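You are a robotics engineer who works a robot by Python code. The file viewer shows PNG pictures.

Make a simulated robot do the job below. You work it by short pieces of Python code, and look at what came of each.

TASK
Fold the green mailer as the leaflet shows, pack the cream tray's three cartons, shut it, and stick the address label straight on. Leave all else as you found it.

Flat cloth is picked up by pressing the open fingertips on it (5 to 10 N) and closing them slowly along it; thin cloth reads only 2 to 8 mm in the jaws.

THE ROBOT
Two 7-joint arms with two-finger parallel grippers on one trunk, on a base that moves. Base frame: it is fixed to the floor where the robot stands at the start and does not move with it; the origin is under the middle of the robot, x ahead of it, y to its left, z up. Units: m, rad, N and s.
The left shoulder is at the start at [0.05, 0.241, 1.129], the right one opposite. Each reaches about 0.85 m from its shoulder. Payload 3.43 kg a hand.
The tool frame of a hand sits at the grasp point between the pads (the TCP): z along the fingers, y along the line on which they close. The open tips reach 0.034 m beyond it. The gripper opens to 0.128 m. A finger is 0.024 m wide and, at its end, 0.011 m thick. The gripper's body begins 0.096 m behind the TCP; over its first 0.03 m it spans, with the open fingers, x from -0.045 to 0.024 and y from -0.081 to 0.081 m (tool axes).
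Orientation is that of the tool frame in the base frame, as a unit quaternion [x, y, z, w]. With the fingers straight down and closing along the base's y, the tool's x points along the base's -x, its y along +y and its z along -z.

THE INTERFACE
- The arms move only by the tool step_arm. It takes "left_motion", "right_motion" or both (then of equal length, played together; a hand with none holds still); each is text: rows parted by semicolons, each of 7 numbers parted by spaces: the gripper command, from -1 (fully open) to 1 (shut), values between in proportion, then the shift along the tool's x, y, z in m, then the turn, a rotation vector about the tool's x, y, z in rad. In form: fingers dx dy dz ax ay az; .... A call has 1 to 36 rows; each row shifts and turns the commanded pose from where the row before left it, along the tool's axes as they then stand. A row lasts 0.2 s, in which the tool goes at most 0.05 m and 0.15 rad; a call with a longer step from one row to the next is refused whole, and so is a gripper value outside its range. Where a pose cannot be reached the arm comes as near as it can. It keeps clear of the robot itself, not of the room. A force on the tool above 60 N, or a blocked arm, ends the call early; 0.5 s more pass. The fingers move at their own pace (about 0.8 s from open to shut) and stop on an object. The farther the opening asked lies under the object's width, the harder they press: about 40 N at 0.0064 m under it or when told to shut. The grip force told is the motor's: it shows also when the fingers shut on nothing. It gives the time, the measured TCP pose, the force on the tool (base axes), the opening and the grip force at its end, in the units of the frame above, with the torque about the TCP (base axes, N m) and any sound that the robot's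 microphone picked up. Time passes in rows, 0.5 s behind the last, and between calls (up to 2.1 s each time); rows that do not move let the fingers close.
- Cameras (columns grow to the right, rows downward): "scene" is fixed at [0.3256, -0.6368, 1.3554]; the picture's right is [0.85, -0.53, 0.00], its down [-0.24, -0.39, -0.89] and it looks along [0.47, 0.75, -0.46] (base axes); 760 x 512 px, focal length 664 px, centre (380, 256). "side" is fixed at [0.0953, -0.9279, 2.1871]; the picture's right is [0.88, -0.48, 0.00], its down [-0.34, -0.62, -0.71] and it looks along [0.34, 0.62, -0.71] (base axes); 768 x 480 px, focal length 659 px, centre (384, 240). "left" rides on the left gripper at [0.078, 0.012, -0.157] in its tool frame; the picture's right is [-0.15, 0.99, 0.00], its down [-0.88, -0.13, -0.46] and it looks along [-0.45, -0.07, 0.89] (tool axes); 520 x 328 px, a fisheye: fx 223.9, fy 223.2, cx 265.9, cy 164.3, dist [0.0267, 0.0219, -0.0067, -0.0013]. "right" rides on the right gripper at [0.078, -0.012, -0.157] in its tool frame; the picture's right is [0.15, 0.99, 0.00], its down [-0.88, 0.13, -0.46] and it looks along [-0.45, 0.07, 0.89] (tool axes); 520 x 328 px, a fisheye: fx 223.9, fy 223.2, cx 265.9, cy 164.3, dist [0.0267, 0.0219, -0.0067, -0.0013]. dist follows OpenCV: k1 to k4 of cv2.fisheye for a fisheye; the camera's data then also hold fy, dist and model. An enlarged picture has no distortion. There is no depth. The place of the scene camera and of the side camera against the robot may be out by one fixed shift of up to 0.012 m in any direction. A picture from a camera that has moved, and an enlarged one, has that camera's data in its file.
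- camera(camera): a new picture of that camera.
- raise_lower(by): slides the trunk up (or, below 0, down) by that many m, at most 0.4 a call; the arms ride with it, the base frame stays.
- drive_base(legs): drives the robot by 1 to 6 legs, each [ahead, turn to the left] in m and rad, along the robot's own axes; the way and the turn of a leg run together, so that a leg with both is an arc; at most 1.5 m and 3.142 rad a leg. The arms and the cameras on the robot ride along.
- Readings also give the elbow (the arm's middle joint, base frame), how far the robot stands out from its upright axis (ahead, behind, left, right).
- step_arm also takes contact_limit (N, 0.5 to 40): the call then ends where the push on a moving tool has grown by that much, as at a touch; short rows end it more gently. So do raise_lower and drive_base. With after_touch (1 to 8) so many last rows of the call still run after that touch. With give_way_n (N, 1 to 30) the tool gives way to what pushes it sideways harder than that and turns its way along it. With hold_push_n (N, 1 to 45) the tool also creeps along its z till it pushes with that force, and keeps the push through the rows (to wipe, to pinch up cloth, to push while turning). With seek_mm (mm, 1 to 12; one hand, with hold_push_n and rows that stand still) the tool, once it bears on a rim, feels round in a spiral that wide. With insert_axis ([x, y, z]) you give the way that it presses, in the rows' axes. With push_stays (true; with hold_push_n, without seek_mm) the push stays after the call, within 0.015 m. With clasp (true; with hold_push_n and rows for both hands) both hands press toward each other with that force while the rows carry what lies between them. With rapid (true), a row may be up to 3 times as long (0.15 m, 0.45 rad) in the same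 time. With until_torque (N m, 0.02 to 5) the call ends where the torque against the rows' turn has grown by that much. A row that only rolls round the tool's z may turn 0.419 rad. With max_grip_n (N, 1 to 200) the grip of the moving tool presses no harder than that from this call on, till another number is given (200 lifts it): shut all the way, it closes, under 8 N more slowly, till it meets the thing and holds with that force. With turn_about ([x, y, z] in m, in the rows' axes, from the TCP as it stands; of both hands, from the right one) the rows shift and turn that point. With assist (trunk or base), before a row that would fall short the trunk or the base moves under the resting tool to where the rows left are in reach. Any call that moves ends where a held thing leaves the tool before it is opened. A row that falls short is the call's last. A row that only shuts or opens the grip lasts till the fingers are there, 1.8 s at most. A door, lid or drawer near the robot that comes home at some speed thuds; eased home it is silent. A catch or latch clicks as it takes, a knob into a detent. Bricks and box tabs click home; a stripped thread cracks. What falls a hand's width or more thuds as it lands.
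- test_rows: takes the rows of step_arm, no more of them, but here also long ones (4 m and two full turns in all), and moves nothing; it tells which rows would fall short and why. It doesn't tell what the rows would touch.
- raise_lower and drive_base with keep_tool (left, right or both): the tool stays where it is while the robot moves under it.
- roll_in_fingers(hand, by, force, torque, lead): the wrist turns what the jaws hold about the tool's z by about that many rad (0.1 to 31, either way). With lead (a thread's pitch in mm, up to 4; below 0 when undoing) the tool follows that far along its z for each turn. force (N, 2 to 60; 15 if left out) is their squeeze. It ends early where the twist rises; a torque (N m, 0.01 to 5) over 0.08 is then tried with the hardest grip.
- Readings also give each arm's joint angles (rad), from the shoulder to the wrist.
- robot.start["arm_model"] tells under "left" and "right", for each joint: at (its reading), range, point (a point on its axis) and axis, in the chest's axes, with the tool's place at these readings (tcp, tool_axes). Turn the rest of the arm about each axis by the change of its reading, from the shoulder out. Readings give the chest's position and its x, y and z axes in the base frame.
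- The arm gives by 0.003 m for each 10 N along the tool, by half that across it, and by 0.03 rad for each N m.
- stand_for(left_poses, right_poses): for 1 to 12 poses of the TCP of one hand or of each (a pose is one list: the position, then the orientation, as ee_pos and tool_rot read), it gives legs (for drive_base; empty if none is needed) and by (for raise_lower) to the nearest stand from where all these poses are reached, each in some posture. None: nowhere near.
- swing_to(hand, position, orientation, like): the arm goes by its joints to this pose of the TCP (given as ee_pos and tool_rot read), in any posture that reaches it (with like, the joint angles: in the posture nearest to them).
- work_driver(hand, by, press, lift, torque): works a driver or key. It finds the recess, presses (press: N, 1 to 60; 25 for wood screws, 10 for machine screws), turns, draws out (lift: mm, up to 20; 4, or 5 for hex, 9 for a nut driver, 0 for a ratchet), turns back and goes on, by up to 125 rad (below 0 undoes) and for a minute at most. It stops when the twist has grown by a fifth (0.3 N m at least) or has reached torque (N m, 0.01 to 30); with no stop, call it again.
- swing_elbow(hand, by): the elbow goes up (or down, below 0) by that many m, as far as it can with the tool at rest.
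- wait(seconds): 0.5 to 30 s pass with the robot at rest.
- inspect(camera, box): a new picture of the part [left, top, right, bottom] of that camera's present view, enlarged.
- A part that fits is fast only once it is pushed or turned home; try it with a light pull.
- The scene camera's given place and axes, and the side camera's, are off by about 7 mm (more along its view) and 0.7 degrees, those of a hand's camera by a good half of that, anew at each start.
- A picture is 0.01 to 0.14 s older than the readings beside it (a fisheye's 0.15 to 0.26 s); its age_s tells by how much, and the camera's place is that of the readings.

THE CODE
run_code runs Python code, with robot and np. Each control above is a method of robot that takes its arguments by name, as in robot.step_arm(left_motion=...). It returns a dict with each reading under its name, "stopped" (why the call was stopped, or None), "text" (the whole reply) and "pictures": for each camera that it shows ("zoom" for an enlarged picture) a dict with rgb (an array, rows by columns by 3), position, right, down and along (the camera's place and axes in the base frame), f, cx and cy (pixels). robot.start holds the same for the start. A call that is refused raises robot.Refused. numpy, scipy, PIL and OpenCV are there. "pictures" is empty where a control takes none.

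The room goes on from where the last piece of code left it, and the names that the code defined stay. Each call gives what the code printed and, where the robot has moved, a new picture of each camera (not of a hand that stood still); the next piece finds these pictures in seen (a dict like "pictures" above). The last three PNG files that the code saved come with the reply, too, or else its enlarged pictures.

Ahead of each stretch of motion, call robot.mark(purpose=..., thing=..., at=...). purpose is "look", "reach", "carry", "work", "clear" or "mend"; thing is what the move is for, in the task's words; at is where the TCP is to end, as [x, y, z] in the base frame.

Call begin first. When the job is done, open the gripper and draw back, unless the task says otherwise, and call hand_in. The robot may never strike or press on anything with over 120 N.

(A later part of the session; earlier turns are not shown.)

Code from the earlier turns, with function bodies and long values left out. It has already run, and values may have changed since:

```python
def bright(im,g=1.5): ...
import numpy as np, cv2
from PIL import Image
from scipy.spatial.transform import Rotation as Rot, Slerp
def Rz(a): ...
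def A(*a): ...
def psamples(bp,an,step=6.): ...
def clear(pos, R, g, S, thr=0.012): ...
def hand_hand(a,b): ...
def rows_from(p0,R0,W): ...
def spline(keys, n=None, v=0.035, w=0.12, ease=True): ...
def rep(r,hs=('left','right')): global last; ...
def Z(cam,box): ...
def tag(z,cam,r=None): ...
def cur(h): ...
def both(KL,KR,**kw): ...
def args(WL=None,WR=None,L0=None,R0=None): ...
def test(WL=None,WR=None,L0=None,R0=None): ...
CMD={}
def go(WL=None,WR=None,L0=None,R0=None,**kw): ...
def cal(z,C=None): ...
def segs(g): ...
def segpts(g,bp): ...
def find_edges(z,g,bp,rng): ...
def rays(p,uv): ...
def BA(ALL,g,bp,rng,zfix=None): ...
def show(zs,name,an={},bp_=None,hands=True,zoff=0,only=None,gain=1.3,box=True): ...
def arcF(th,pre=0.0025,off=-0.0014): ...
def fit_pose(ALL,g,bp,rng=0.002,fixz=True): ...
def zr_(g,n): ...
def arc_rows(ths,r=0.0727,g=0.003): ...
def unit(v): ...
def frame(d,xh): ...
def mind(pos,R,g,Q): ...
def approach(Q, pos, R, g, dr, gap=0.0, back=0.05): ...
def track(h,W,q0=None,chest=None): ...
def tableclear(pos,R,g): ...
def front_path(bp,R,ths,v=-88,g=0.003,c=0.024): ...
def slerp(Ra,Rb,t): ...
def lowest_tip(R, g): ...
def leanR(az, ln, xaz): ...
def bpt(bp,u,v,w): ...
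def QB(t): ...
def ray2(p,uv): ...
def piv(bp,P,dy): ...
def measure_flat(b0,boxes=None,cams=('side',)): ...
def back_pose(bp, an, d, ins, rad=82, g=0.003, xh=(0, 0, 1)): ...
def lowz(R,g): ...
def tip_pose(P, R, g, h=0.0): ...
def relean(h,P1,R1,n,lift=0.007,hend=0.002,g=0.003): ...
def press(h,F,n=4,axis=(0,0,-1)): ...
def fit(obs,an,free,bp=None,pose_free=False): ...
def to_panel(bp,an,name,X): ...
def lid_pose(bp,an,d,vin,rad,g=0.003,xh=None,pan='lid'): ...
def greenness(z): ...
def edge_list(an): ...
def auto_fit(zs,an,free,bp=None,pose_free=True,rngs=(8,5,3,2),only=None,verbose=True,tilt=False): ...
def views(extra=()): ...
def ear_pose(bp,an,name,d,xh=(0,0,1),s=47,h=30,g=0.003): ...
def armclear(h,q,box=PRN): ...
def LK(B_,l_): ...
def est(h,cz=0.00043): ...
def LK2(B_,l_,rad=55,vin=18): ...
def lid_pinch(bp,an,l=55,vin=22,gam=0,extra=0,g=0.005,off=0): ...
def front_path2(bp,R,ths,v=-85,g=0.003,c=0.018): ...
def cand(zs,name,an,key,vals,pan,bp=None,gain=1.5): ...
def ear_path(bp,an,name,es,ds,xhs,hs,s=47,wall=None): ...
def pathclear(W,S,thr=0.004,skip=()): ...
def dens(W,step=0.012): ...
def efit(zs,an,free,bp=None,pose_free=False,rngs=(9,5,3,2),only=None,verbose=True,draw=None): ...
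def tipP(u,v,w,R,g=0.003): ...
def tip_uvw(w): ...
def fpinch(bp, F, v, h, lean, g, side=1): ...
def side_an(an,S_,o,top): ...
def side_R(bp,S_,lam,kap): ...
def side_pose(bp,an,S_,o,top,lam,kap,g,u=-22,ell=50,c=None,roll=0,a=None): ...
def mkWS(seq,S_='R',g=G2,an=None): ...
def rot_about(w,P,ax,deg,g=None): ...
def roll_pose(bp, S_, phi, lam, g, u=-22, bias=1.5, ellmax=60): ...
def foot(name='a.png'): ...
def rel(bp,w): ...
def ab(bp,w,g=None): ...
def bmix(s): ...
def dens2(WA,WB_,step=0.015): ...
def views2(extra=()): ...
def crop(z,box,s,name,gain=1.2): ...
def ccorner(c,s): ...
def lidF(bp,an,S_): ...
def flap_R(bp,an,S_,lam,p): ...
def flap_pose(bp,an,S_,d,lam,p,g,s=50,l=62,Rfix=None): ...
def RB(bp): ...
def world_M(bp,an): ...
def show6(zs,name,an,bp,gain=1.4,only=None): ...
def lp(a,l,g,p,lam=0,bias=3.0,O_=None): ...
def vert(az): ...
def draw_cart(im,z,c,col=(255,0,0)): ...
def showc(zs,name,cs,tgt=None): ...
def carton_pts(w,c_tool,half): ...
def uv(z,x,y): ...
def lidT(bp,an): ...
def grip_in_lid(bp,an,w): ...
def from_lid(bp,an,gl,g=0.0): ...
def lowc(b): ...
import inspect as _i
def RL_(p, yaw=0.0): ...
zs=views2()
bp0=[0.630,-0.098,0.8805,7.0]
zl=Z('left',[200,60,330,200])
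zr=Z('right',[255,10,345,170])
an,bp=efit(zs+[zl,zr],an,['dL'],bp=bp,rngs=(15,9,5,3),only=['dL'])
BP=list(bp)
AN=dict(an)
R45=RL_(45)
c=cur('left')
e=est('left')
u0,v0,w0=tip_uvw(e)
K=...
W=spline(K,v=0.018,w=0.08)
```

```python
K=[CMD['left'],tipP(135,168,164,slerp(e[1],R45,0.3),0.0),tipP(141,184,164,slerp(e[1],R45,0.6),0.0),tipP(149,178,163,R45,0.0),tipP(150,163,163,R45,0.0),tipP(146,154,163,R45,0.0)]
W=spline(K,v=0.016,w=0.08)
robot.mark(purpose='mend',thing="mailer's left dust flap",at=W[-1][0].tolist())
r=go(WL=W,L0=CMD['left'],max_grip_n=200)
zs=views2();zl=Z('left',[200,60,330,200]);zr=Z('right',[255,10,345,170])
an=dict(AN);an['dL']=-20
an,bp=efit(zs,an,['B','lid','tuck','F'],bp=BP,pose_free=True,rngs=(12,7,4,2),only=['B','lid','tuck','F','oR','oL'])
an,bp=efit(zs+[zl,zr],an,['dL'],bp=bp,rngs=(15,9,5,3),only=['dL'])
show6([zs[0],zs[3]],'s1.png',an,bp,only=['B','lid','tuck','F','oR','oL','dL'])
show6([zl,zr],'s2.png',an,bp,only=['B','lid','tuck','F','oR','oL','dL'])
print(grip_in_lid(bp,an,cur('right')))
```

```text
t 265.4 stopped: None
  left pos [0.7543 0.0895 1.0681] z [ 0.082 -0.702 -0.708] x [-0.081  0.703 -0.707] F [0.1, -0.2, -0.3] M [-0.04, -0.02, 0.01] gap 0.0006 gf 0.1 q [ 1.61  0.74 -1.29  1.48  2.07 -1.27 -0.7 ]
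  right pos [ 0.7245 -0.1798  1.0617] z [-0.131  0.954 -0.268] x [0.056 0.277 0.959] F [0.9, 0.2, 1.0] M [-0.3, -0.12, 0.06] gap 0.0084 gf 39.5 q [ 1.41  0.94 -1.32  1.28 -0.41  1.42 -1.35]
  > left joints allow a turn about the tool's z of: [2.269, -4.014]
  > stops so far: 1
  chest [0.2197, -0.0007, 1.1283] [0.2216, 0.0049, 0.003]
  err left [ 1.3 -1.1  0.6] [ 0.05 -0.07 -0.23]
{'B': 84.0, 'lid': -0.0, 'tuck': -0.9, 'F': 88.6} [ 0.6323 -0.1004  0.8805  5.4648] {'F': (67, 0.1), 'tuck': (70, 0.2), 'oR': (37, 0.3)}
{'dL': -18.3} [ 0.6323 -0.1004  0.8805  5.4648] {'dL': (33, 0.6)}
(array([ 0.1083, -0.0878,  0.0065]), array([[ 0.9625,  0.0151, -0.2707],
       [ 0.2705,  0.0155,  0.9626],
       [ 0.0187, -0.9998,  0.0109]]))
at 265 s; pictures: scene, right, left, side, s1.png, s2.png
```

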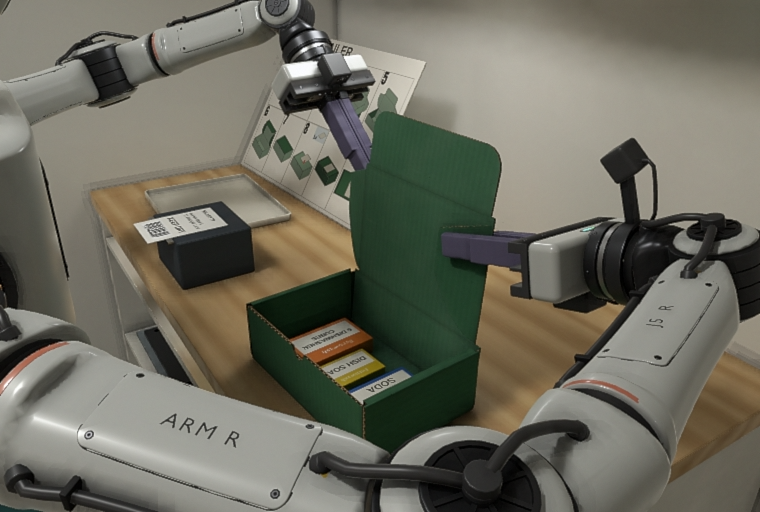

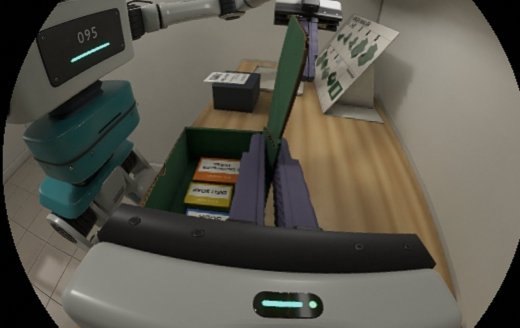

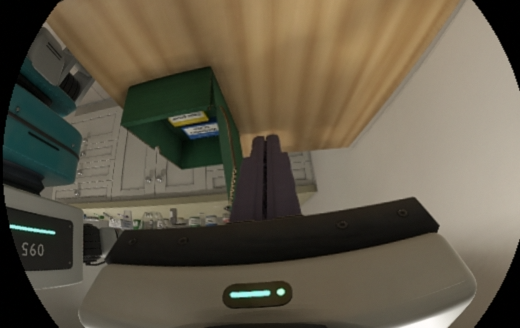

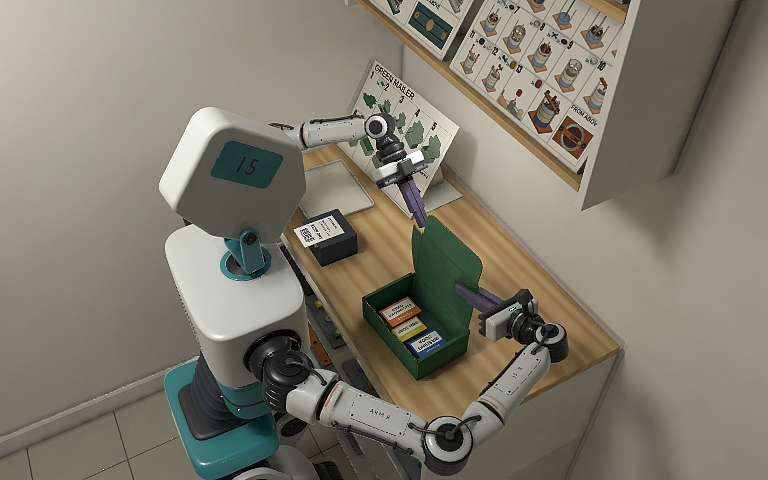

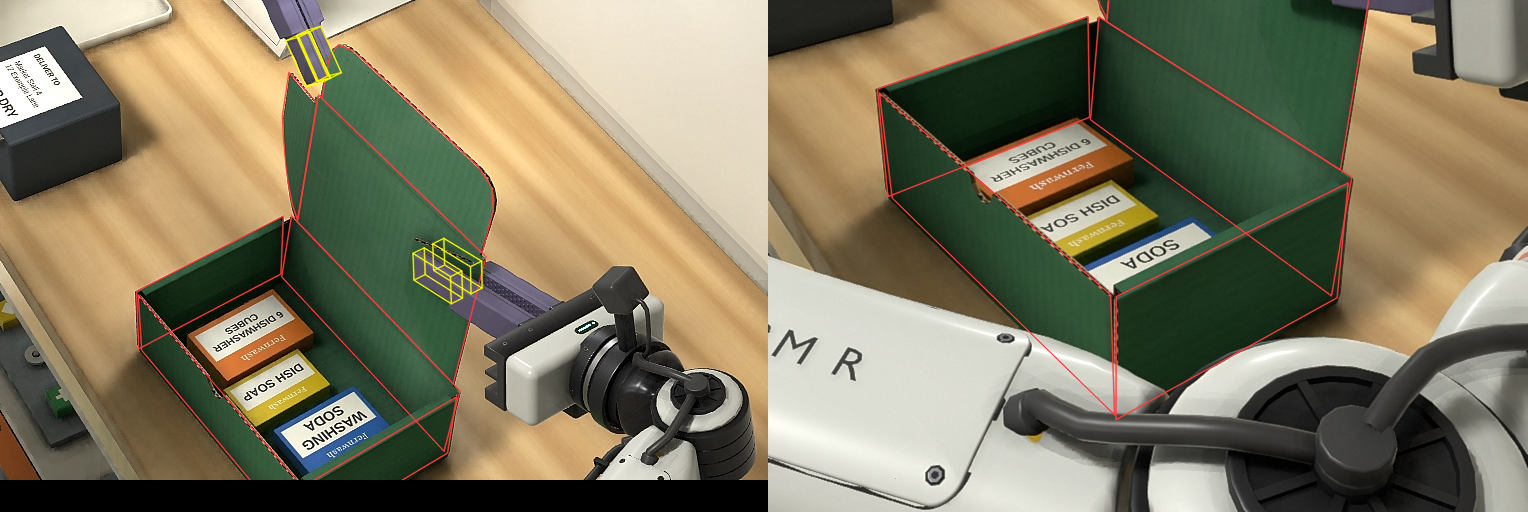

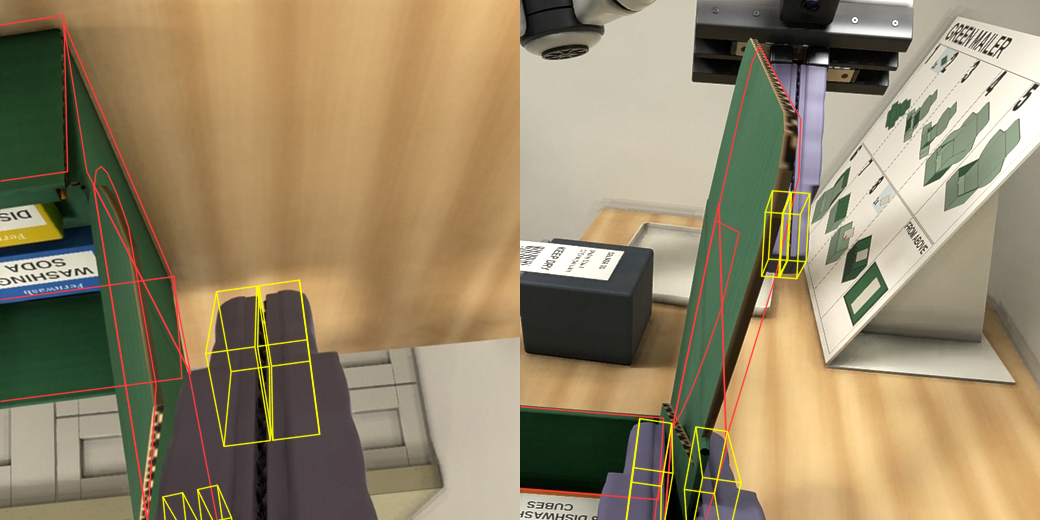

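```python
BP=list(bp);AN=dict(an);R45=RL_(45)
bq=lambda k:(lambda o:[o[0],o[1],BP[2],BP[3]+k])(rot_about((A(*BP[:3]),np.eye(3),0),cur('right')[0]+cur('right')[1]@A(0,0,0.015),A(0,0,1),k)[0])
SQ=[(-15,54,0),(5,54,0.7),(25,54,1.3),(45,52,1.5),(62,50,1.3),(80,48,1.0)]
PL=[flap_pose(bq(k),AN,'L',d,0,45,0.0,s=s,l=90,Rfix=R45) for d,s,k in SQ]
for (w,a,S_),d in zip(PL,SQ): print(d,tip_uvw(w),[(round(float(x[0]),1),x[1],x[2]) for x in clear(*w,S_,0.012)][:4])
W=spline([CMD['left']]+[x[0] for x in PL],v=0.012,w=0.1);print(len(W))
robot.mark(purpose='work',thing="mailer's left dust flap",at=W[-1][0].tolist())
r=go(WL=W,L0=CMD['left'])
zs=views2();zl=Z('left',[160,50,330,200]);zr=Z('right',[200,10,345,170])
an=dict(AN);an['dL']=78
an,bp=efit(zs,an,['B','lid','tuck','F'],bp=bq(1),pose_free=True,rngs=(12,7,4,2),only=['B','lid','tuck','F','oR','oL'])
an,bp=efit(zs+[zl,zr],an,['dL'],bp=bp,rngs=(15,9,5,3),only=['dL'])
show6([zs[0],zs[2]],'s1.png',an,bp,only=['B','lid','tuck','F','oR','oL','dL'])
show6([zl,zr],'s2.png',an,bp,only=['B','lid','tuck','F','oR','oL','dL'])
print(grip_in_lid(bp,an,cur('right')))
```

```text
(-15, 54, 0) [119.9 152.6 160.2] [(0.0, 'tip-1', 'dL'), (11.0, 'tip+1', 'dL')]
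(5, 54, 0.7) [ 95.6 156.2 162.4] [(0.0, 'tip-1', 'dL'), (10.9, 'tip+1', 'dL')]
(25, 54, 1.3) [ 77.3 153.2 164.1] [(0.0, 'tip-1', 'dL'), (9.7, 'tip+1', 'dL')]
(45, 52, 1.5) [ 63.3 143.9 165.6] [(0.0, 'tip-1', 'dL'), (7.4, 'tip+1', 'dL')]
(62, 50, 1.3) [ 55.7 133.1 166.5] [(0.1, 'tip-1', 'dL'), (4.9, 'tip+1', 'dL')]
(80, 48, 1.0) [ 50.4 119.4 167.1] [(0.0, 'tip-1', 'dL'), (1.5, 'tip+1', 'dL')]
11
t 268.0 stopped: None
  left pos [0.6702 0.0474 1.0708] z [ 0.064 -0.702 -0.709] x [-0.062  0.706 -0.705] F [-0.9, 2.3, 0.5] M [0.05, 0.01, -0.08] gap 0.0007 gf 0.6 q [ 1.63  0.81 -1.29  1.84  2.02 -1.16 -0.44]
  right pos [ 0.7238 -0.1824  1.0607] z [-0.133  0.955 -0.266] x [0.06  0.275 0.959] F [-0.5, -2.1, -0.2] M [-0.05, 0.04, 0.1] gap 0.0083 gf 40.2 q [ 1.41  0.94 -1.32  1.27 -0.41  1.43 -1.34]
  > left joints allow a turn about the tool's z of: [2.618, -4.014]
  > stops so far: 1
  chest [0.2195, 0.0003, 1.1278] [0.2216, 0.0049, 0.003]
  err left [ 1.5  0.2 -0.8] [ 0.15 -0.07 -0.35]
{'B': 83.8, 'lid': 0.0, 'tuck': -0.7, 'F': 88.5} [ 0.6317 -0.1018  0.8805  5.5934] {'F': (67, 0.1), 'tuck': (70, 0.2), 'oR': (37, 0.3)}
{'dL': 73.6} [ 0.6317 -0.1018  0.8805  5.5934] {'dL': (36, 0.7)}
(array([ 0.1073, -0.0892,  0.0075]), array([[ 0.9632,  0.0144, -0.2685],
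       [ 0.2683,  0.0148,  0.9632],
       [ 0.0179, -0.9998,  0.0104]]))
at 268 s; pictures: scene, left, side, s1.png, s2.png
```

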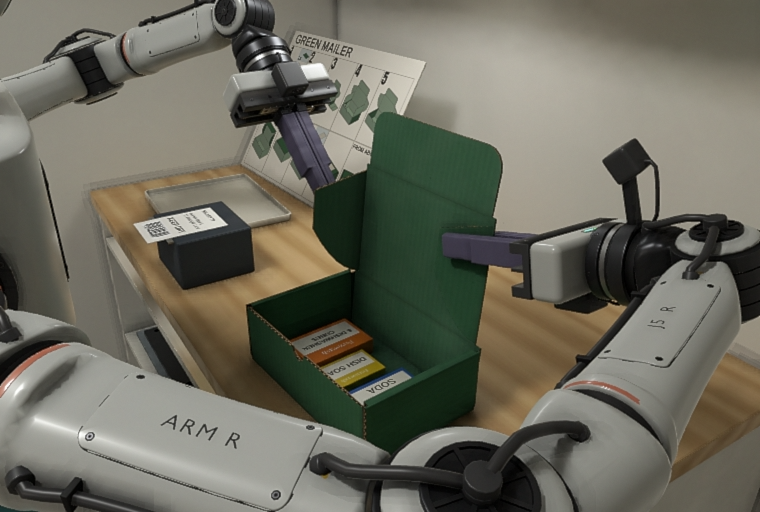

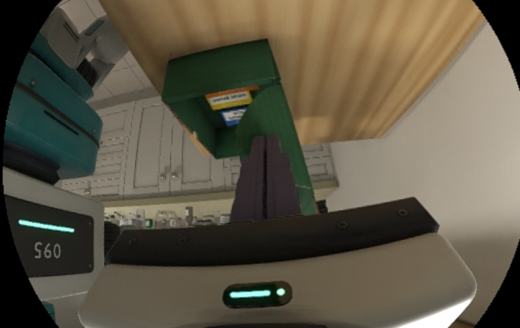

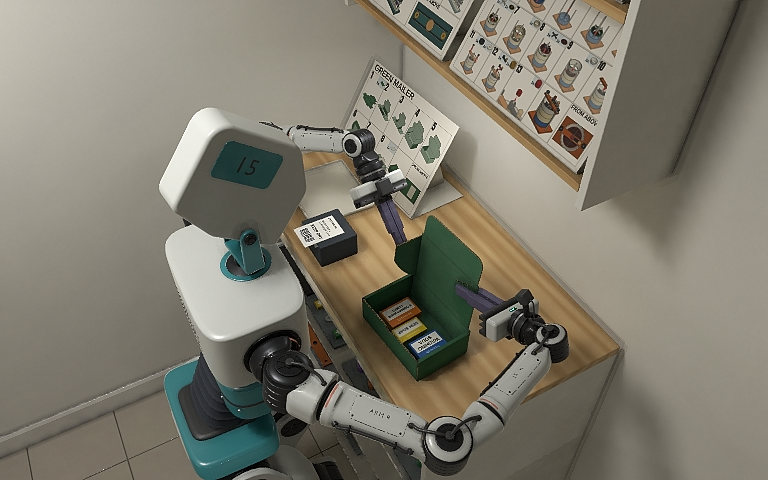

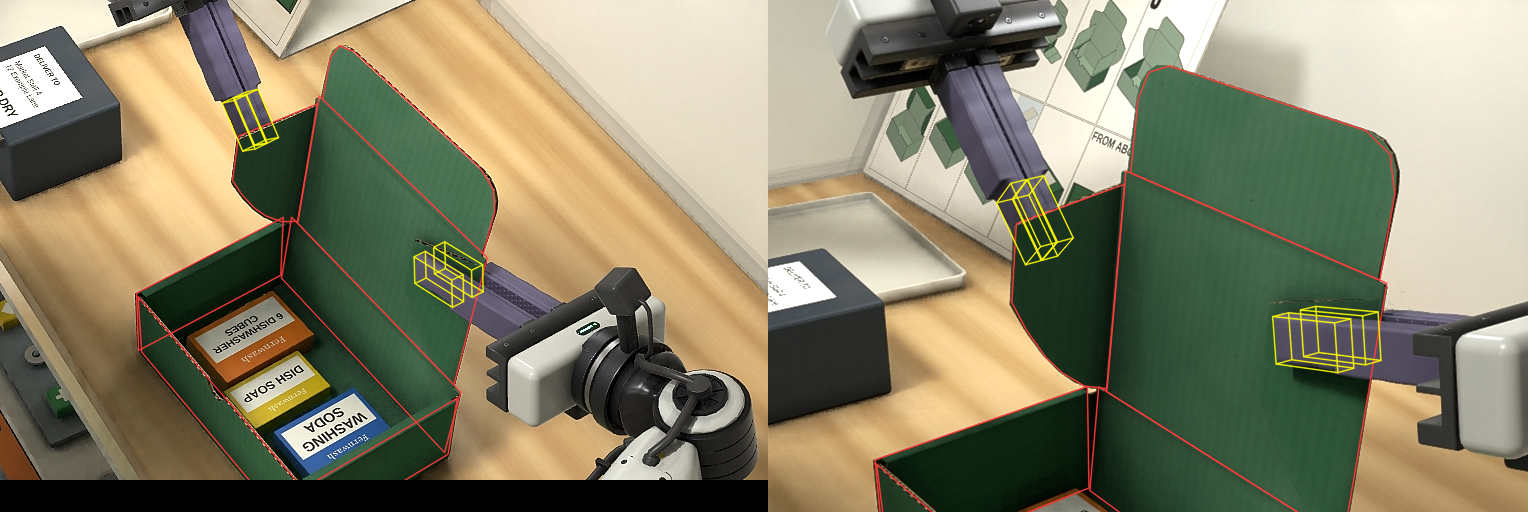

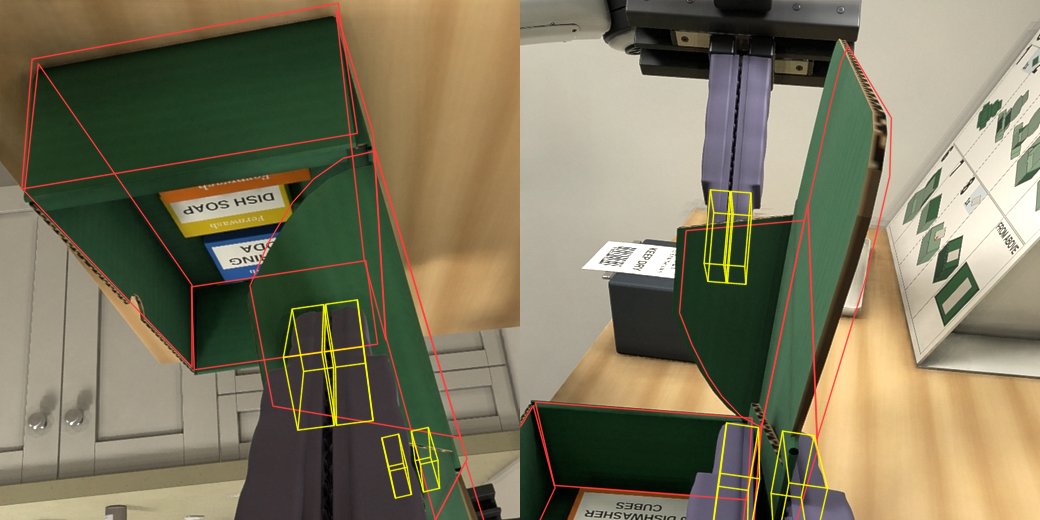

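```python
BP=list(bp);AN=dict(an);R45=RL_(45)
S=psamples(BP,AN,1.5);print('left',clear(*cur('left'),S,0.012)[:2],clear(*CMD['left'],S,0.012)[:2])
GL=grip_in_lid(BP,AN,cur('right'))
def an_al(al,B,**k):
    a=dict(AN);a['B']=B;a['lid']=180-B-al;a.update(k);return a
al0=180-AN['B']-AN['lid'];print(al0)
OFF=0.0045
ST=[(93,84.2,86,46,91),(87,85,93,44,92),(78,86.3,94,42,93),(68,87.5,94,40,94),(58,88.5,94,39,95),(48,89,94,38,96)]
KL=[CMD['left']];KR=[cur('right')]
ev=Rz(BP[3])@A(0,1,0)
for al,B,d,s,l in ST:
    a=an_al(al,B);w,a,S_=flap_pose(BP,a,'L',d,0,45,0.0,s=s,l=l,Rfix=R45);w=(w[0]-ev*OFF,w[1],0.0)
    wr=from_lid(BP,a,GL);KL.append(w);KR.append(wr)
    print(al,tip_uvw(w),tip_uvw(wr),[(round(float(x[0]),1),x[1],x[2]) for x in clear(*w,S_,0.015)][:4],[(round(float(x[0]),1),x[1],x[2]) for x in clear(wr[0],wr[1],0.0084,{k:v for k,v in S_.items() if k not in('lid','dR')},0.02)][:3])
for al in(38,30,24,20,17,14):
    a=an_al(al,90,tuck=108,dL=89);S_=psamples(BP,a,2.);wr=from_lid(BP,a,GL)
    print(al,wr[0],wr[1][:,2],wr[1][:,0],[(round(float(x[0]),1),x[1],x[2]) for x in clear(wr[0],wr[1],0.0084,{k:v for k,v in S_.items() if k not in('lid','dR')},0.02)][:3],round(tableclear(wr[0],wr[1],0.0084),3))
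WRall=KR[1:]+[from_lid(BP,an_al(al,90),GL) for al in(40,32,24,17)]
print([(q.round(2).tolist(),round(float(np.max(e)),4),eb.round(2).tolist()) for q,e,eb in track('right',WRall)])
test(WR=WRall)
```

```text
left [(np.float64(-3.5), 'tip-1', 'dL'), (np.float64(-1.8), 'tip+1', 'dL')] [(np.float64(-4.0), 'tip-1', 'dL'), (np.float64(-1.9), 'tip+1', 'dL')]
96.22278931817605
93 [ 46.4 111.  166.1] [ 76.4 -56.4 171.2] [(-3.2, 'tip-1', 'dL'), (-2.4, 'tip+1', 'dL')] [(15.7, 'fin+1', 'tuck'), (17.4, 'tip+1', 'tuck'), (19.5, 'fin-1', 'tuck')]
87 [ 32.8 105.3 162.5] [ 65.1 -56.4 170.5] [(-3.4, 'tip+1', 'dL'), (-3.2, 'tip-1', 'dL')] [(15.7, 'fin+1', 'tuck'), (17.4, 'tip+1', 'tuck'), (19.5, 'fin-1', 'tuck')]
78 [ 18.8 105.  155.2] [ 48.4 -56.4 167.4] [(-3.8, 'tip+1', 'dL'), (-3.2, 'tip-1', 'dL')] [(15.7, 'fin+1', 'tuck'), (17.4, 'tip+1', 'tuck'), (19.5, 'fin-1', 'tuck')]
68 [  5.6 105.2 145.1] [ 30.9 -56.4 161.2] [(-3.6, 'tip+1', 'dL'), (-3.1, 'tip-1', 'dL')] [(15.7, 'fin+1', 'tuck'), (17.4, 'tip+1', 'tuck'), (19.5, 'fin-1', 'tuck')]
58 [ -6.6 105.3 132.7] [ 15.  -56.4 152.2] [(-3.9, 'tip+1', 'dL'), (-3.2, 'tip-1', 'dL')] [(15.7, 'fin+1', 'tuck'), (17.4, 'tip+1', 'tuck'), (19.5, 'fin-1', 'tuck')]
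48 [-16.  105.4 118.7] [  1.5 -56.4 140.9] [(-3.9, 'tip+1', 'dL'), (-3.1, 'tip-1', 'dL'), (13.8, 'tip+1', 'lid')] [(15.7, 'fin+1', 'tuck'), (17.4, 'tip+1', 'tuck'), (19.5, 'fin-1', 'tuck')]
38 [ 0.623  -0.1923  1.0139] [ 0.1103  0.9786 -0.1735] [-0.7925  0.192   0.5789] [(6.8, 'fin-1', 'tuck'), (9.8, 'tip-1', 'tuck'), (14.0, 'fin+1', 'tuck')] 0.061
30 [ 0.6156 -0.193   1.0009] [ 0.1324  0.9808 -0.1433] [-0.8652  0.1849  0.4661] [(6.8, 'fin-1', 'tuck'), (9.8, 'tip-1', 'tuck'), (14.0, 'fin+1', 'tuck')] 0.044
24 [ 0.6112 -0.1934  0.9905] [ 0.146   0.9821 -0.1187] [-0.9091  0.1806  0.3754] [(6.8, 'fin-1', 'tuck'), (9.8, 'tip-1', 'tuck'), (11.6, 'fin-1', 'iR')] 0.032
20 [ 0.6089 -0.1937  0.9834] [ 0.1537  0.9829 -0.1016] [-0.933   0.1782  0.3126] [(4.5, 'fin-1', 'iR'), (4.5, 'fin-1', 'sR'), (6.0, 'fin-1', 'oR')] 0.024
17 [ 0.6075 -0.1938  0.9779] [ 0.1586  0.9834 -0.0885] [-0.9481  0.1767  0.2645] [(-0.9, 'fin-1', 'iR'), (-0.9, 'fin-1', 'sR'), (0.5, 'fin-1', 'oR')] 0.018
14 [ 0.6063 -0.1939  0.9724] [ 0.1629  0.9838 -0.0751] [-0.9606  0.1755  0.2157] [(-5.3, 'fin-1', 'iR'), (-5.3, 'fin-1', 'sR'), (-4.2, 'fin-1', 'oR')] 0.012
[([1.4, 0.98, -1.31, 1.33, -0.42, 1.39, -1.39], 0.0, [0.46, -0.49, 1.1]), ([1.37, 1.04, -1.29, 1.42, -0.42, 1.34, -1.47], 0.0, [0.44, -0.5, 1.1]), ([1.32, 1.12, -1.25, 1.55, -0.42, 1.25, -1.62], 0.0, [0.42, -0.51, 1.1]), ([1.24, 1.21, -1.22, 1.68, -0.41, 1.17, -1.8], 0.0, [0.39, -0.53, 1.09]), ([1.16, 1.3, -1.19, 1.78, -0.38, 1.09, -2.02], 0.0, [0.36, -0.53, 1.09]), ([1.07, 1.37, -1.17, 1.86, -0.33, 1.02, -2.27], 0.0, [0.34, -0.54, 1.1]), ([1.0, 1.41, -1.16, 1.91, -0.27, 0.97, -2.5], 0.0, [0.33, -0.54, 1.1]), ([0.93, 1.44, -1.17, 1.94, -0.21, 0.93, -2.74], 0.0, [0.32, -0.55, 1.1]), ([0.63, 1.44, -0.92, 1.95, -0.19, 0.92, -2.95], 0.0, [0.31, -0.55, 1.09]),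 ([0.08, 1.3, -0.33, 1.95, -0.37, 0.96, -2.95], 0.0, [0.29, -0.54, 1.04])]
TEST: every row is in reach
at 268 s; pictures: scene, side
```

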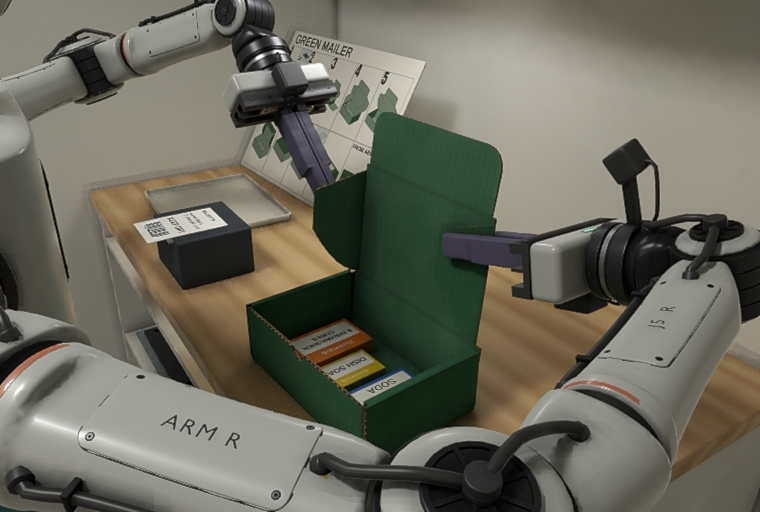

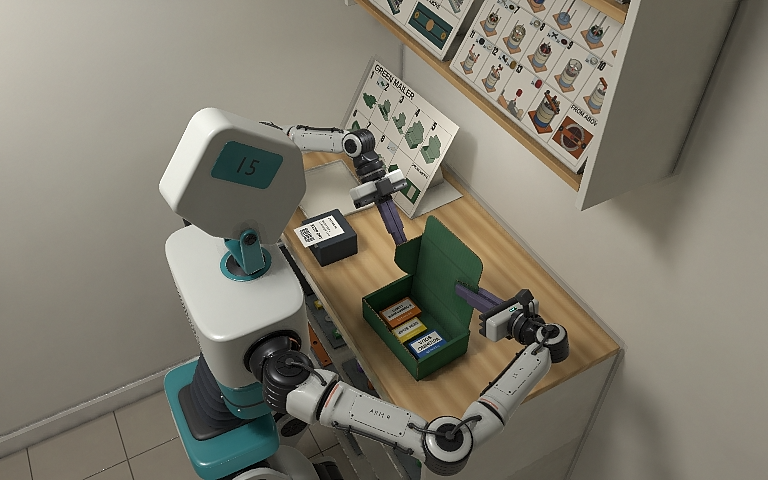

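```python
from scipy.interpolate import PchipInterpolator
def path2(KA,KB,n,wts=None,ease=0.5):
    # both hands through their keys in step, eased at both ends
    d=[max(np.linalg.norm(a1[0]-a0[0]),np.linalg.norm(b1[0]-b0[0]),0.15*Rot.from_matrix(a1[1]@a0[1].T).magnitude(),0.15*Rot.from_matrix(b1[1]@b0[1].T).magnitude(),1e-4) for a0,a1,b0,b1 in zip(KA[:-1],KA[1:],KB[:-1],KB[1:])]
    if wts is not None: d=list(np.array(d)*wts)
    s=np.r_[0,np.cumsum(d)];s/=s[-1];x=np.arange(1,n+1)/n;t=(1-ease)*x+ease*(3*x**2-2*x**3);t=np.clip(t,0,1);out=[]
    for K in(KA,KB):
        P=PchipInterpolator(s,np.array([k[0] for k in K]))(t);Rs=Slerp(s,Rot.from_matrix([k[1] for k in K]))(t).as_matrix();g=np.interp(t,s,[k[2] for k in K])
        out.append([(p,R,float(g_)) for p,R,g_ in zip(P,Rs,g)])
    return out
KL=[KL[0]]+[(w[0]-ev*0.0005,w[1],0.0) for w in KL[1:]]
WL,WR=path2(KL,KR,15)
print([round(float(np.degrees(Rot.from_matrix(b[1]@a[1].T).magnitude())),1) for a,b in zip(WR[:-1],WR[1:])])
robot.mark(purpose='work',thing="mailer's lid and left dust flap",at=WR[-1][0].tolist())
r=go(WL=WL,WR=WR,L0=CMD['left'])
zs=views2();zl=Z('left',[130,50,330,220]);zr=Z('right',[120,0,380,200])
an=an_al(48,89,dL=94)
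an,bp=efit(zs,an,['B','lid','tuck','F'],bp=BP,pose_free=True,rngs=(12,7,4,2),only=['B','lid','tuck','F','oR','oL'])
an,bp=efit(zs+[zl,zr],an,['dL'],bp=bp,rngs=(9,5,3),only=['dL'])
show6([zs[0],zs[3]],'s1.png',an,bp,only=['B','lid','tuck','F','oR','oL','dL'])
Image.fromarray(np.hstack([bright(zl['rgb'],1.5)[:400],bright(zr['rgb'],1.5)[:400]])).save('s2.png')
print(grip_in_lid(bp,an,cur('right')))
```

```text
[1.9, 3.0, 3.4, 3.7, 3.9, 4.1, 4.1, 4.1, 3.9, 3.7, 3.4, 3.0, 2.5, 2.0]
t 271.2 stopped: None
  left pos [0.6036 0.0261 1.0255] z [ 0.065 -0.702 -0.709] x [-0.065  0.706 -0.705] F [-0.8, 3.3, 0.1] M [0.05, 0.04, -0.01] gap 0.0005 gf 0.1 q [ 1.56  0.88 -1.35  2.14  1.86 -0.99 -0.24]
  right pos [ 0.6368 -0.1896  1.0316] z [ 0.081  0.976 -0.2  ] x [-0.685  0.2    0.701] F [1.6, -0.5, 3.8] M [0.02, -0.12, -0.26] gap 0.0084 gf 40.4 q [ 1.03  1.36 -1.13  1.87 -0.33  1.   -2.29]
  > left joints allow a turn about the tool's z of: [2.793, -4.014]
  > right joints allow a turn about the tool's z of: [5.411, -0.698]
  > stops so far: 1
  chest [0.219, -0.0004, 1.1323] [0.2216, 0.0049, 0.003]
  err left [0.5 1.1 2.3] [ 0.15 -0.   -0.33]
  err right [0.8 1.4 3.2] [ 0.37 -0.37 -0.17]
{'B': 87.4, 'lid': 45.8, 'tuck': -3.9, 'F': 89.3} [ 0.6318 -0.1034  0.8805  4.0091] {'F': (70, 0.1), 'tuck': (64, 0.1), 'oR': (15, 0.0)}
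{'dL': 95.5} [ 0.6318 -0.1034  0.8805  4.0091] {'dL': (22, 0.5)}
(array([ 0.1089, -0.0864,  0.0021]), array([[ 0.9688,  0.001 , -0.2479],
       [ 0.2478,  0.0288,  0.9684],
       [ 0.0082, -0.9996,  0.0276]]))
at 271 s; pictures: scene, right, left, side, s1.png, s2.png
```

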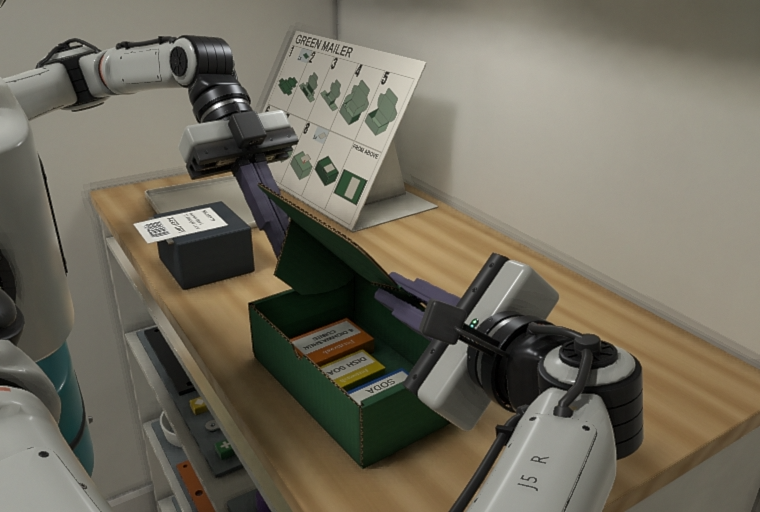

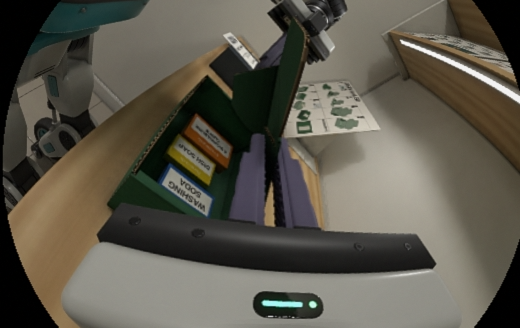

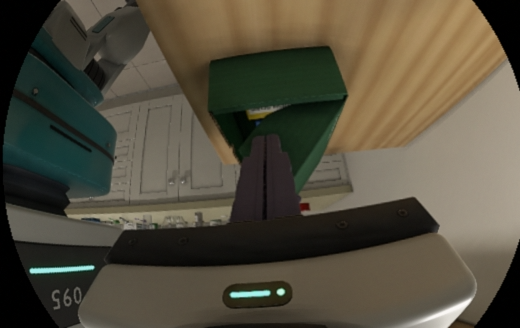

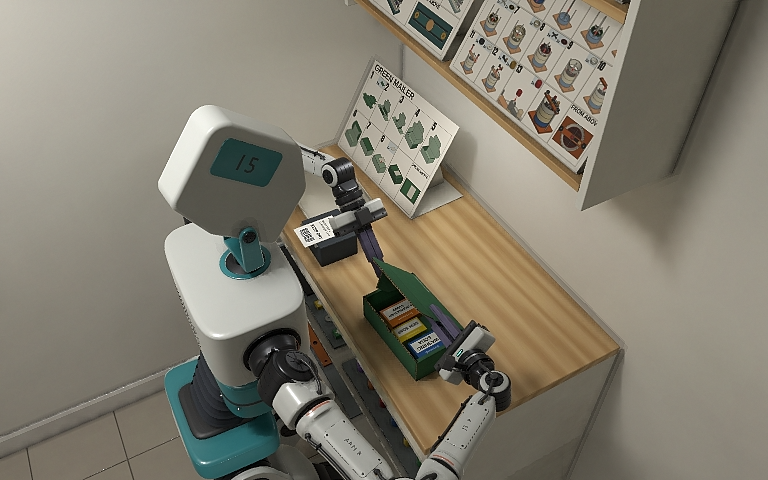

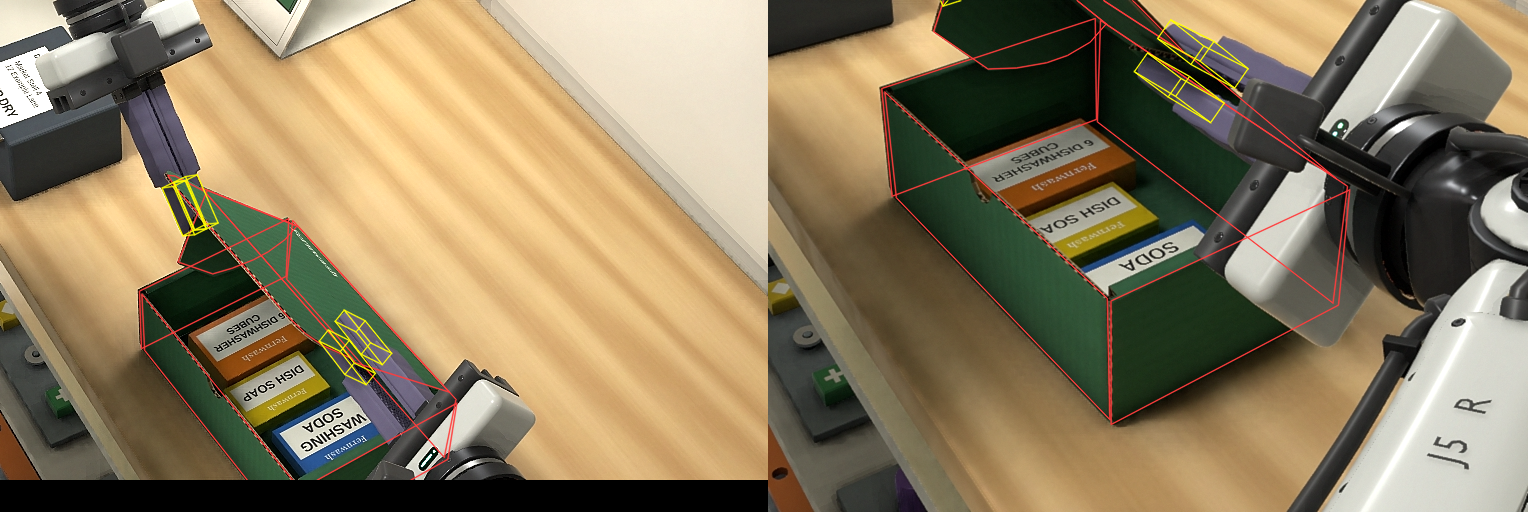

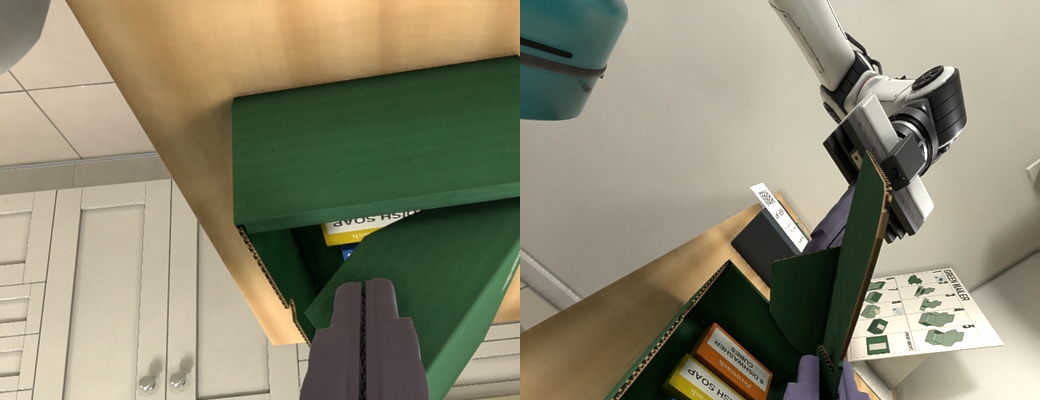

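```python
BP=list(bp);AN=dict(an);AN['dL']=89
GL=grip_in_lid(BP,AN,cur('right'));GLc=grip_in_lid(BP,AN,CMD['right']);print(GL[0],GLc[0])
def tuckF(bp,an):
    M=world_M(bp,an)['tuck'];return M[:3,3].copy(),unit(M[:3,0]),unit(M[:3,1]),unit(M[:3,2])
print(tuckF(BP,AN))
def on_panel(bp,a,nm,s,v,R,g=0.0,gap=0.0,side=None):
    # hand touches the outer face of panel nm with the tip corner nearest to it at (s, v)
    M=world_M(bp,a)[nm];O=M[:3,3];es,et,en=[unit(M[:3,k]) for k in range(3)]
    n=-en if side is None else side*en
    C=np.array([[x,y*(g/2+0.011),0.034] for x in(-0.012,0.012) for y in(-1,1)])@R.T
    h=C@n;wt=np.exp(-(h-h.min())/0.003);wt/=wt.sum();c=wt@C
    E=O+es*s/1000+et*v/1000
    return (E-c+n*(c@n-h.min()+0.0015+gap),R,g)
RT=RL_(45,-14);print(RT[:,2])
SB=[(38,-4,50),(37,15,50),(36,35,50),(35,55,50),(34,75,49),(33,92,48),(32,106,47)]
for al,t,s in SB:
    a=an_al(al,87.4,tuck=t);S_=psamples(BP,a,2.);w=on_panel(BP,a,'tuck',s,-15,RT)
    wr=from_lid(BP,a,GL)
    print(al,t,tip_uvw(w),[(round(float(x[0]),1),x[1],x[2]) for x in clear(*w,S_,0.015)][:5],hand_hand(w,(wr[0],wr[1],0.0084)))
```

```text
[ 0.1089 -0.0864  0.0021] [ 0.1072 -0.0877  0.0049]
(array([ 0.611 , -0.1048,  1.0557]), array([-0.6323, -0.0443,  0.7734]), array([-0.0699,  0.9976,  0.    ]), array([-0.7715, -0.0541, -0.6339]))
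[ 0.2186 -0.6725 -0.7071]
38 -4 [-58.8 -20.5 202.4] [(0.3, 'tip-1', 'tuck'), (7.2, 'tip+1', 'tuck')] (73, 'tip+1')
37 15 [-71.  -20.9 186.5] [(0.2, 'tip-1', 'tuck'), (4.0, 'tip+1', 'tuck')] (72, 'tip+1')
36 35 [-85.5 -23.  166.4] [(0.1, 'tip-1', 'tuck'), (0.2, 'tip+1', 'tuck')] (71, 'tip+1')
35 55 [-94.3 -25.3 146.7] [(0.1, 'tip+1', 'tuck'), (3.7, 'tip-1', 'tuck')] (67, 'tip-1')
34 75 [-87.9 -25.3 128.7] [(0.0, 'tip+1', 'tuck'), (7.0, 'tip-1', 'tuck')] (54, 'tip-1')
33 92 [-78.3 -23.4 115.4] [(0.1, 'tip+1', 'tuck'), (9.2, 'tip-1', 'tuck')] (43, 'tip-1')
32 106 [-68.8 -18.7 103.7] [(0.2, 'tip+1', 'tuck'), (9.5, 'fin+1', 'tuck'), (10.3, 'tip-1', 'tuck'), (13.2, 'fin+1', 'lid')] (38, 'tip-1')
at 271 s; pictures: none, as the robot has not moved
```

```python
al0=180-AN['B']-AN['lid'];print(al0,tip_uvw(CMD['left']))
Rl0=CMD['left'][1]
def wr_(al,B=87.4): return from_lid(BP,an_al(al,B),GLc)
w_c=on_panel(BP,an_al(38,87.4,tuck=-4),'tuck',50,-15,RT,gap=0.005)
KL=[CMD['left'],tipP(-17,117,134,Rl0,0.0),tipP(-32,124,185,slerp(Rl0,RT,0.3),0.0),tipP(-50,108,222,slerp(Rl0,RT,0.6),0.0),tipP(-56,45,224,slerp(Rl0,RT,0.9),0.0),tipP(-56,-5,216,RT,0.0),w_c]
ALs=[al0,al0-0.7,42.5,39.5,38.2,38,38]
KR=[wr_(a) for a in ALs]
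WL,WR=path2(KL,KR,12)
def al_of(w):
    als=np.arange(10,60,0.25);return als[np.argmin([np.linalg.norm(wr_(a)[0]-w[0]) for a in als])]
DL,DR=dens2([KL[0]]+WL,[KR[0]]+WR,0.012)
for wl,wr in zip(DL,DR):
    al=al_of(wr);S_=psamples(BP,an_al(al,87.4),3.)
    print(al,tip_uvw(wl),[(round(float(x[0]),1),x[1],x[2]) for x in clear(*wl,S_,0.015)][:2])
KL2=[w_c];KR2=[wr_(38)]
for al,t,s in SB[1:]:
    KL2.append(on_panel(BP,an_al(al,87.4,tuck=t),'tuck',s,-15,RT,gap=-0.002));KR2.append(wr_(al))
WL2,WR2=path2(KL2,KR2,13)
print([(q.round(2).tolist(),round(float(np.max(e)),4),eb.round(2).tolist(),round(armclear('left',q),3)) for q,e,eb in track('left',WL+WL2)[::3]])
test(WL=WL+WL2,WR=WR+WR2,L0=CMD['left'],R0=CMD['right'])
```

```text
46.80316408265692 [-19.  106.  118.7]
46.75 [-19.  106.  118.7] [(-5.2, 'tip-1', 'dL'), (-4.7, 'tip+1', 'dL')]
46.5 [-18.1 110.4 123.8] [(-1.6, 'tip+1', 'dL'), (-1.6, 'tip-1', 'dL')]
46.25 [-17.2 114.7 128.9] [(1.9, 'tip-1', 'dL'), (2.3, 'tip+1', 'dL')]
46.0 [-17.5 116.9 136.5] [(4.1, 'tip-1', 'dL'), (4.6, 'tip+1', 'dL')]
45.5 [-17.8 119.2 144.1] [(6.5, 'tip-1', 'dL'), (6.9, 'tip+1', 'dL')]
44.75 [-20.8 120.7 154.2] [(8.6, 'tip+1', 'dL'), (8.6, 'tip-1', 'dL')]
44.0 [-23.8 122.3 164.2] [(10.3, 'tip-1', 'lid'), (10.7, 'tip+1', 'lid')]
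43.25 [-28.1 123.2 175.2] [(14.9, 'tip-1', 'tuck')]
42.5 [-32.4 124.  186.2] []
41.75 [-36.4 121.8 194.7] []
41.25 [-40.3 119.6 203.3] []
40.5 [-44.2 117.4 211.9] []
40.0 [-47.5 110.3 217.2] []
39.25 [-50.8 103.2 222.5] []
39.0 [-51.8  94.9 222.8] []
38.75 [-52.7  86.6 223.2] []
38.5 [-53.6  78.3 223.6] []
38.5 [-54.3  68.9 223.7] []
38.25 [-55.   59.6 223.8] []
38.25 [-55.7  50.3 224. ] []
38.25 [-56.1  38.5 223.4] []
38.0 [-56.5  26.7 222.8] []
38.0 [-56.4  16.3 220.9] []
38.0 [-56.3   6.  218.9] [(14.1, 'tip-1', 'tuck')]
38.0 [-56.1  -1.9 216.4] [(12.4, 'tip-1', 'tuck')]
38.0 [-55.9  -9.8 213.9] [(10.7, 'tip-1', 'tuck')]
38.0 [-55.7 -15.2 210. ] [(7.9, 'tip-1', 'tuck')]
38.0 [-55.4 -20.5 206.1] [(5.1, 'tip-1', 'tuck'), (12.3, 'tip+1', 'tuck')]
[([1.57, 0.91, -1.33, 2.14, 1.89, -1.01, -0.26], 0.0, [0.48, 0.47, 1.14], np.float64(0.139)), ([1.7, 0.93, -1.26, 2.18, 1.96, -1.08, -0.1], 0.0, [0.47, 0.48, 1.16], np.float64(0.158)), ([1.86, 0.77, -1.27, 2.2, 1.88, -1.07, 0.25], 0.0, [0.49, 0.44, 1.21], np.float64(0.168)), ([1.93, 0.51, -1.35, 2.12, 1.7, -1.02, 0.49], 0.0, [0.53, 0.38, 1.23], np.float64(0.174)), ([1.92, 0.43, -1.4, 2.1, 1.61, -0.98, 0.57], 0.0001, [0.54, 0.35, 1.23], np.float64(0.173)), ([1.9, 0.42, -1.44, 2.17, 1.52, -0.95, 0.66], 0.0, [0.54, 0.35, 1.23], np.float64(0.17)), ([1.87, 0.39, -1.49, 2.24, 1.38, -0.93, 0.79], 0.0, [0.55, 0.34, 1.22], np.float64(0.165)), ([1.81, 0.4, -1.56, 2.24, 1.29, -0.89, 0.79], 0.0, [0.55, 0.34, 1.2], np.float64(0.154)), ([1.77, 0.43, -1.6, 2.23, 1.26, -0.86, 0.74], 0.0001, [0.55, 0.35, 1.19], np.float64(0.147))]
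TEST: every row is in reach
at 271 s; pictures: scene, side
```

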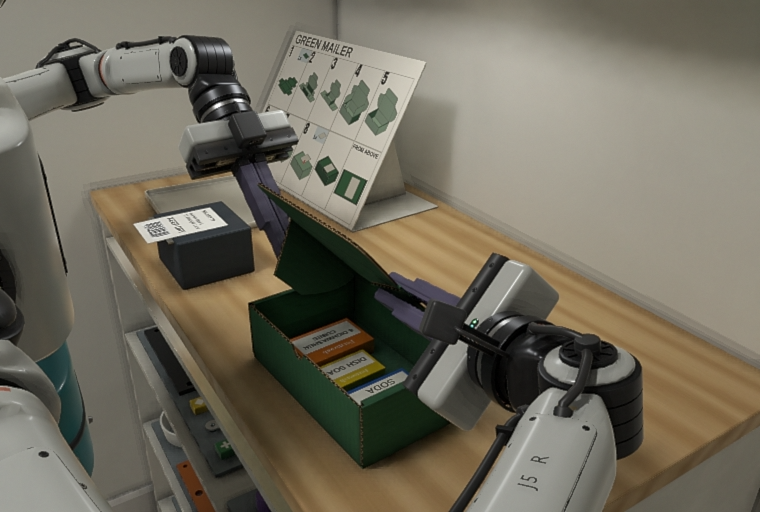

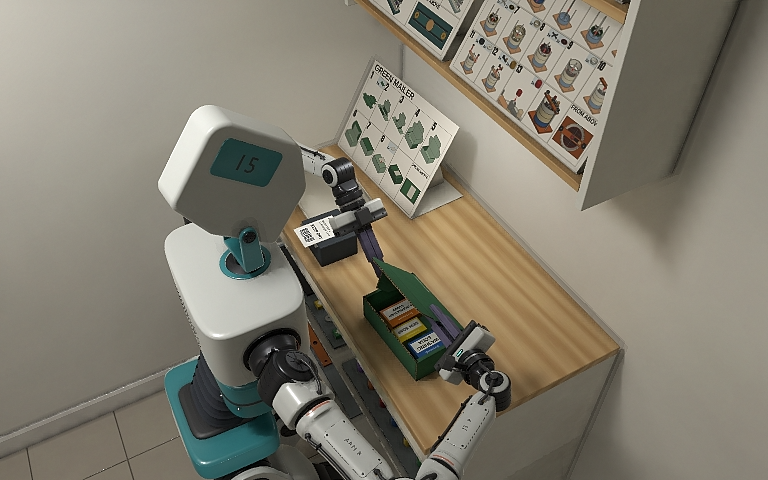

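```python
robot.mark(purpose='reach',thing="mailer's tuck flap",at=WL[-1][0].tolist())
r=go(WL=WL,WR=WR,L0=CMD['left'],R0=CMD['right'])
def views3(): return [Z('side',[330,230,500,350]),Z('side',[330,290,500,410]),Z('scene',[200,150,500,350]),Z('scene',[200,270,500,480])]
zs=views3();zr=Z('right',[120,0,380,200])
an=an_al(38,87.4,dL=89)
ONLY=['B','lid','tuck','F','oR','oL','dL']
an,bp=efit(zs+[zr],an,['B','lid','tuck','F'],bp=BP,pose_free=True,rngs=(9,5,3,2),only=ONLY)
show6([zs[0],zs[2]],'s1.png',an,bp,only=ONLY)
show6([zs[3],zr],'s2.png',an,bp,only=ONLY)
print(180-an['B']-an['lid'],grip_in_lid(bp,an,cur('right')))
```

```text
t 274.2 stopped: None
  left pos [ 0.57   -0.1056  1.1106] z [ 0.211 -0.67  -0.712] x [-0.217  0.678 -0.703] F [-0.5, -0.1, 0.0] M [-0.01, -0.02, -0.01] gap 0.0006 gf 0.1 q [ 1.92  0.42 -1.4   2.07  1.65 -0.99  0.53]
  right pos [ 0.6255 -0.1907  1.0169] z [ 0.109  0.98  -0.166] x [-0.784  0.187  0.591] F [-1.5, -1.0, 5.1] M [0.08, -0.23, -0.01] gap 0.0084 gf 39.7 q [ 0.95  1.4  -1.12  1.91 -0.27  0.96 -2.53]
  > left joints allow a turn about the tool's z of: [3.491, -2.443]
  > right joints allow a turn about the tool's z of: [5.585, -0.524]
  > stops so far: 1
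  chest [0.2194, -0.0004, 1.131] [0.2216, 0.0049, 0.003]
  err left [-0.5 -0.8 -0.1] [ 0.31  0.22 -0.38]
  err right [-0.   1.   1.2] [ 0.89 -0.38 -0.03]
{'B': 89.8, 'lid': 52.4, 'tuck': -4.6, 'F': 89.0} [ 0.6326 -0.1014  0.8805  4.1669] {'F': (90, 0.2), 'tuck': (50, 0.1), 'dL': (19, 0.2), 'oR': (24, 0.1)}
37.840734465174954 (array([ 0.1064, -0.0886,  0.0026]), array([[ 0.9698, -0.0008, -0.2437],
       [ 0.2437,  0.0213,  0.9696],
       [ 0.0044, -0.9998,  0.0209]]))
at 274 s; pictures: scene, right, left, side, s1.png, s2.png
```

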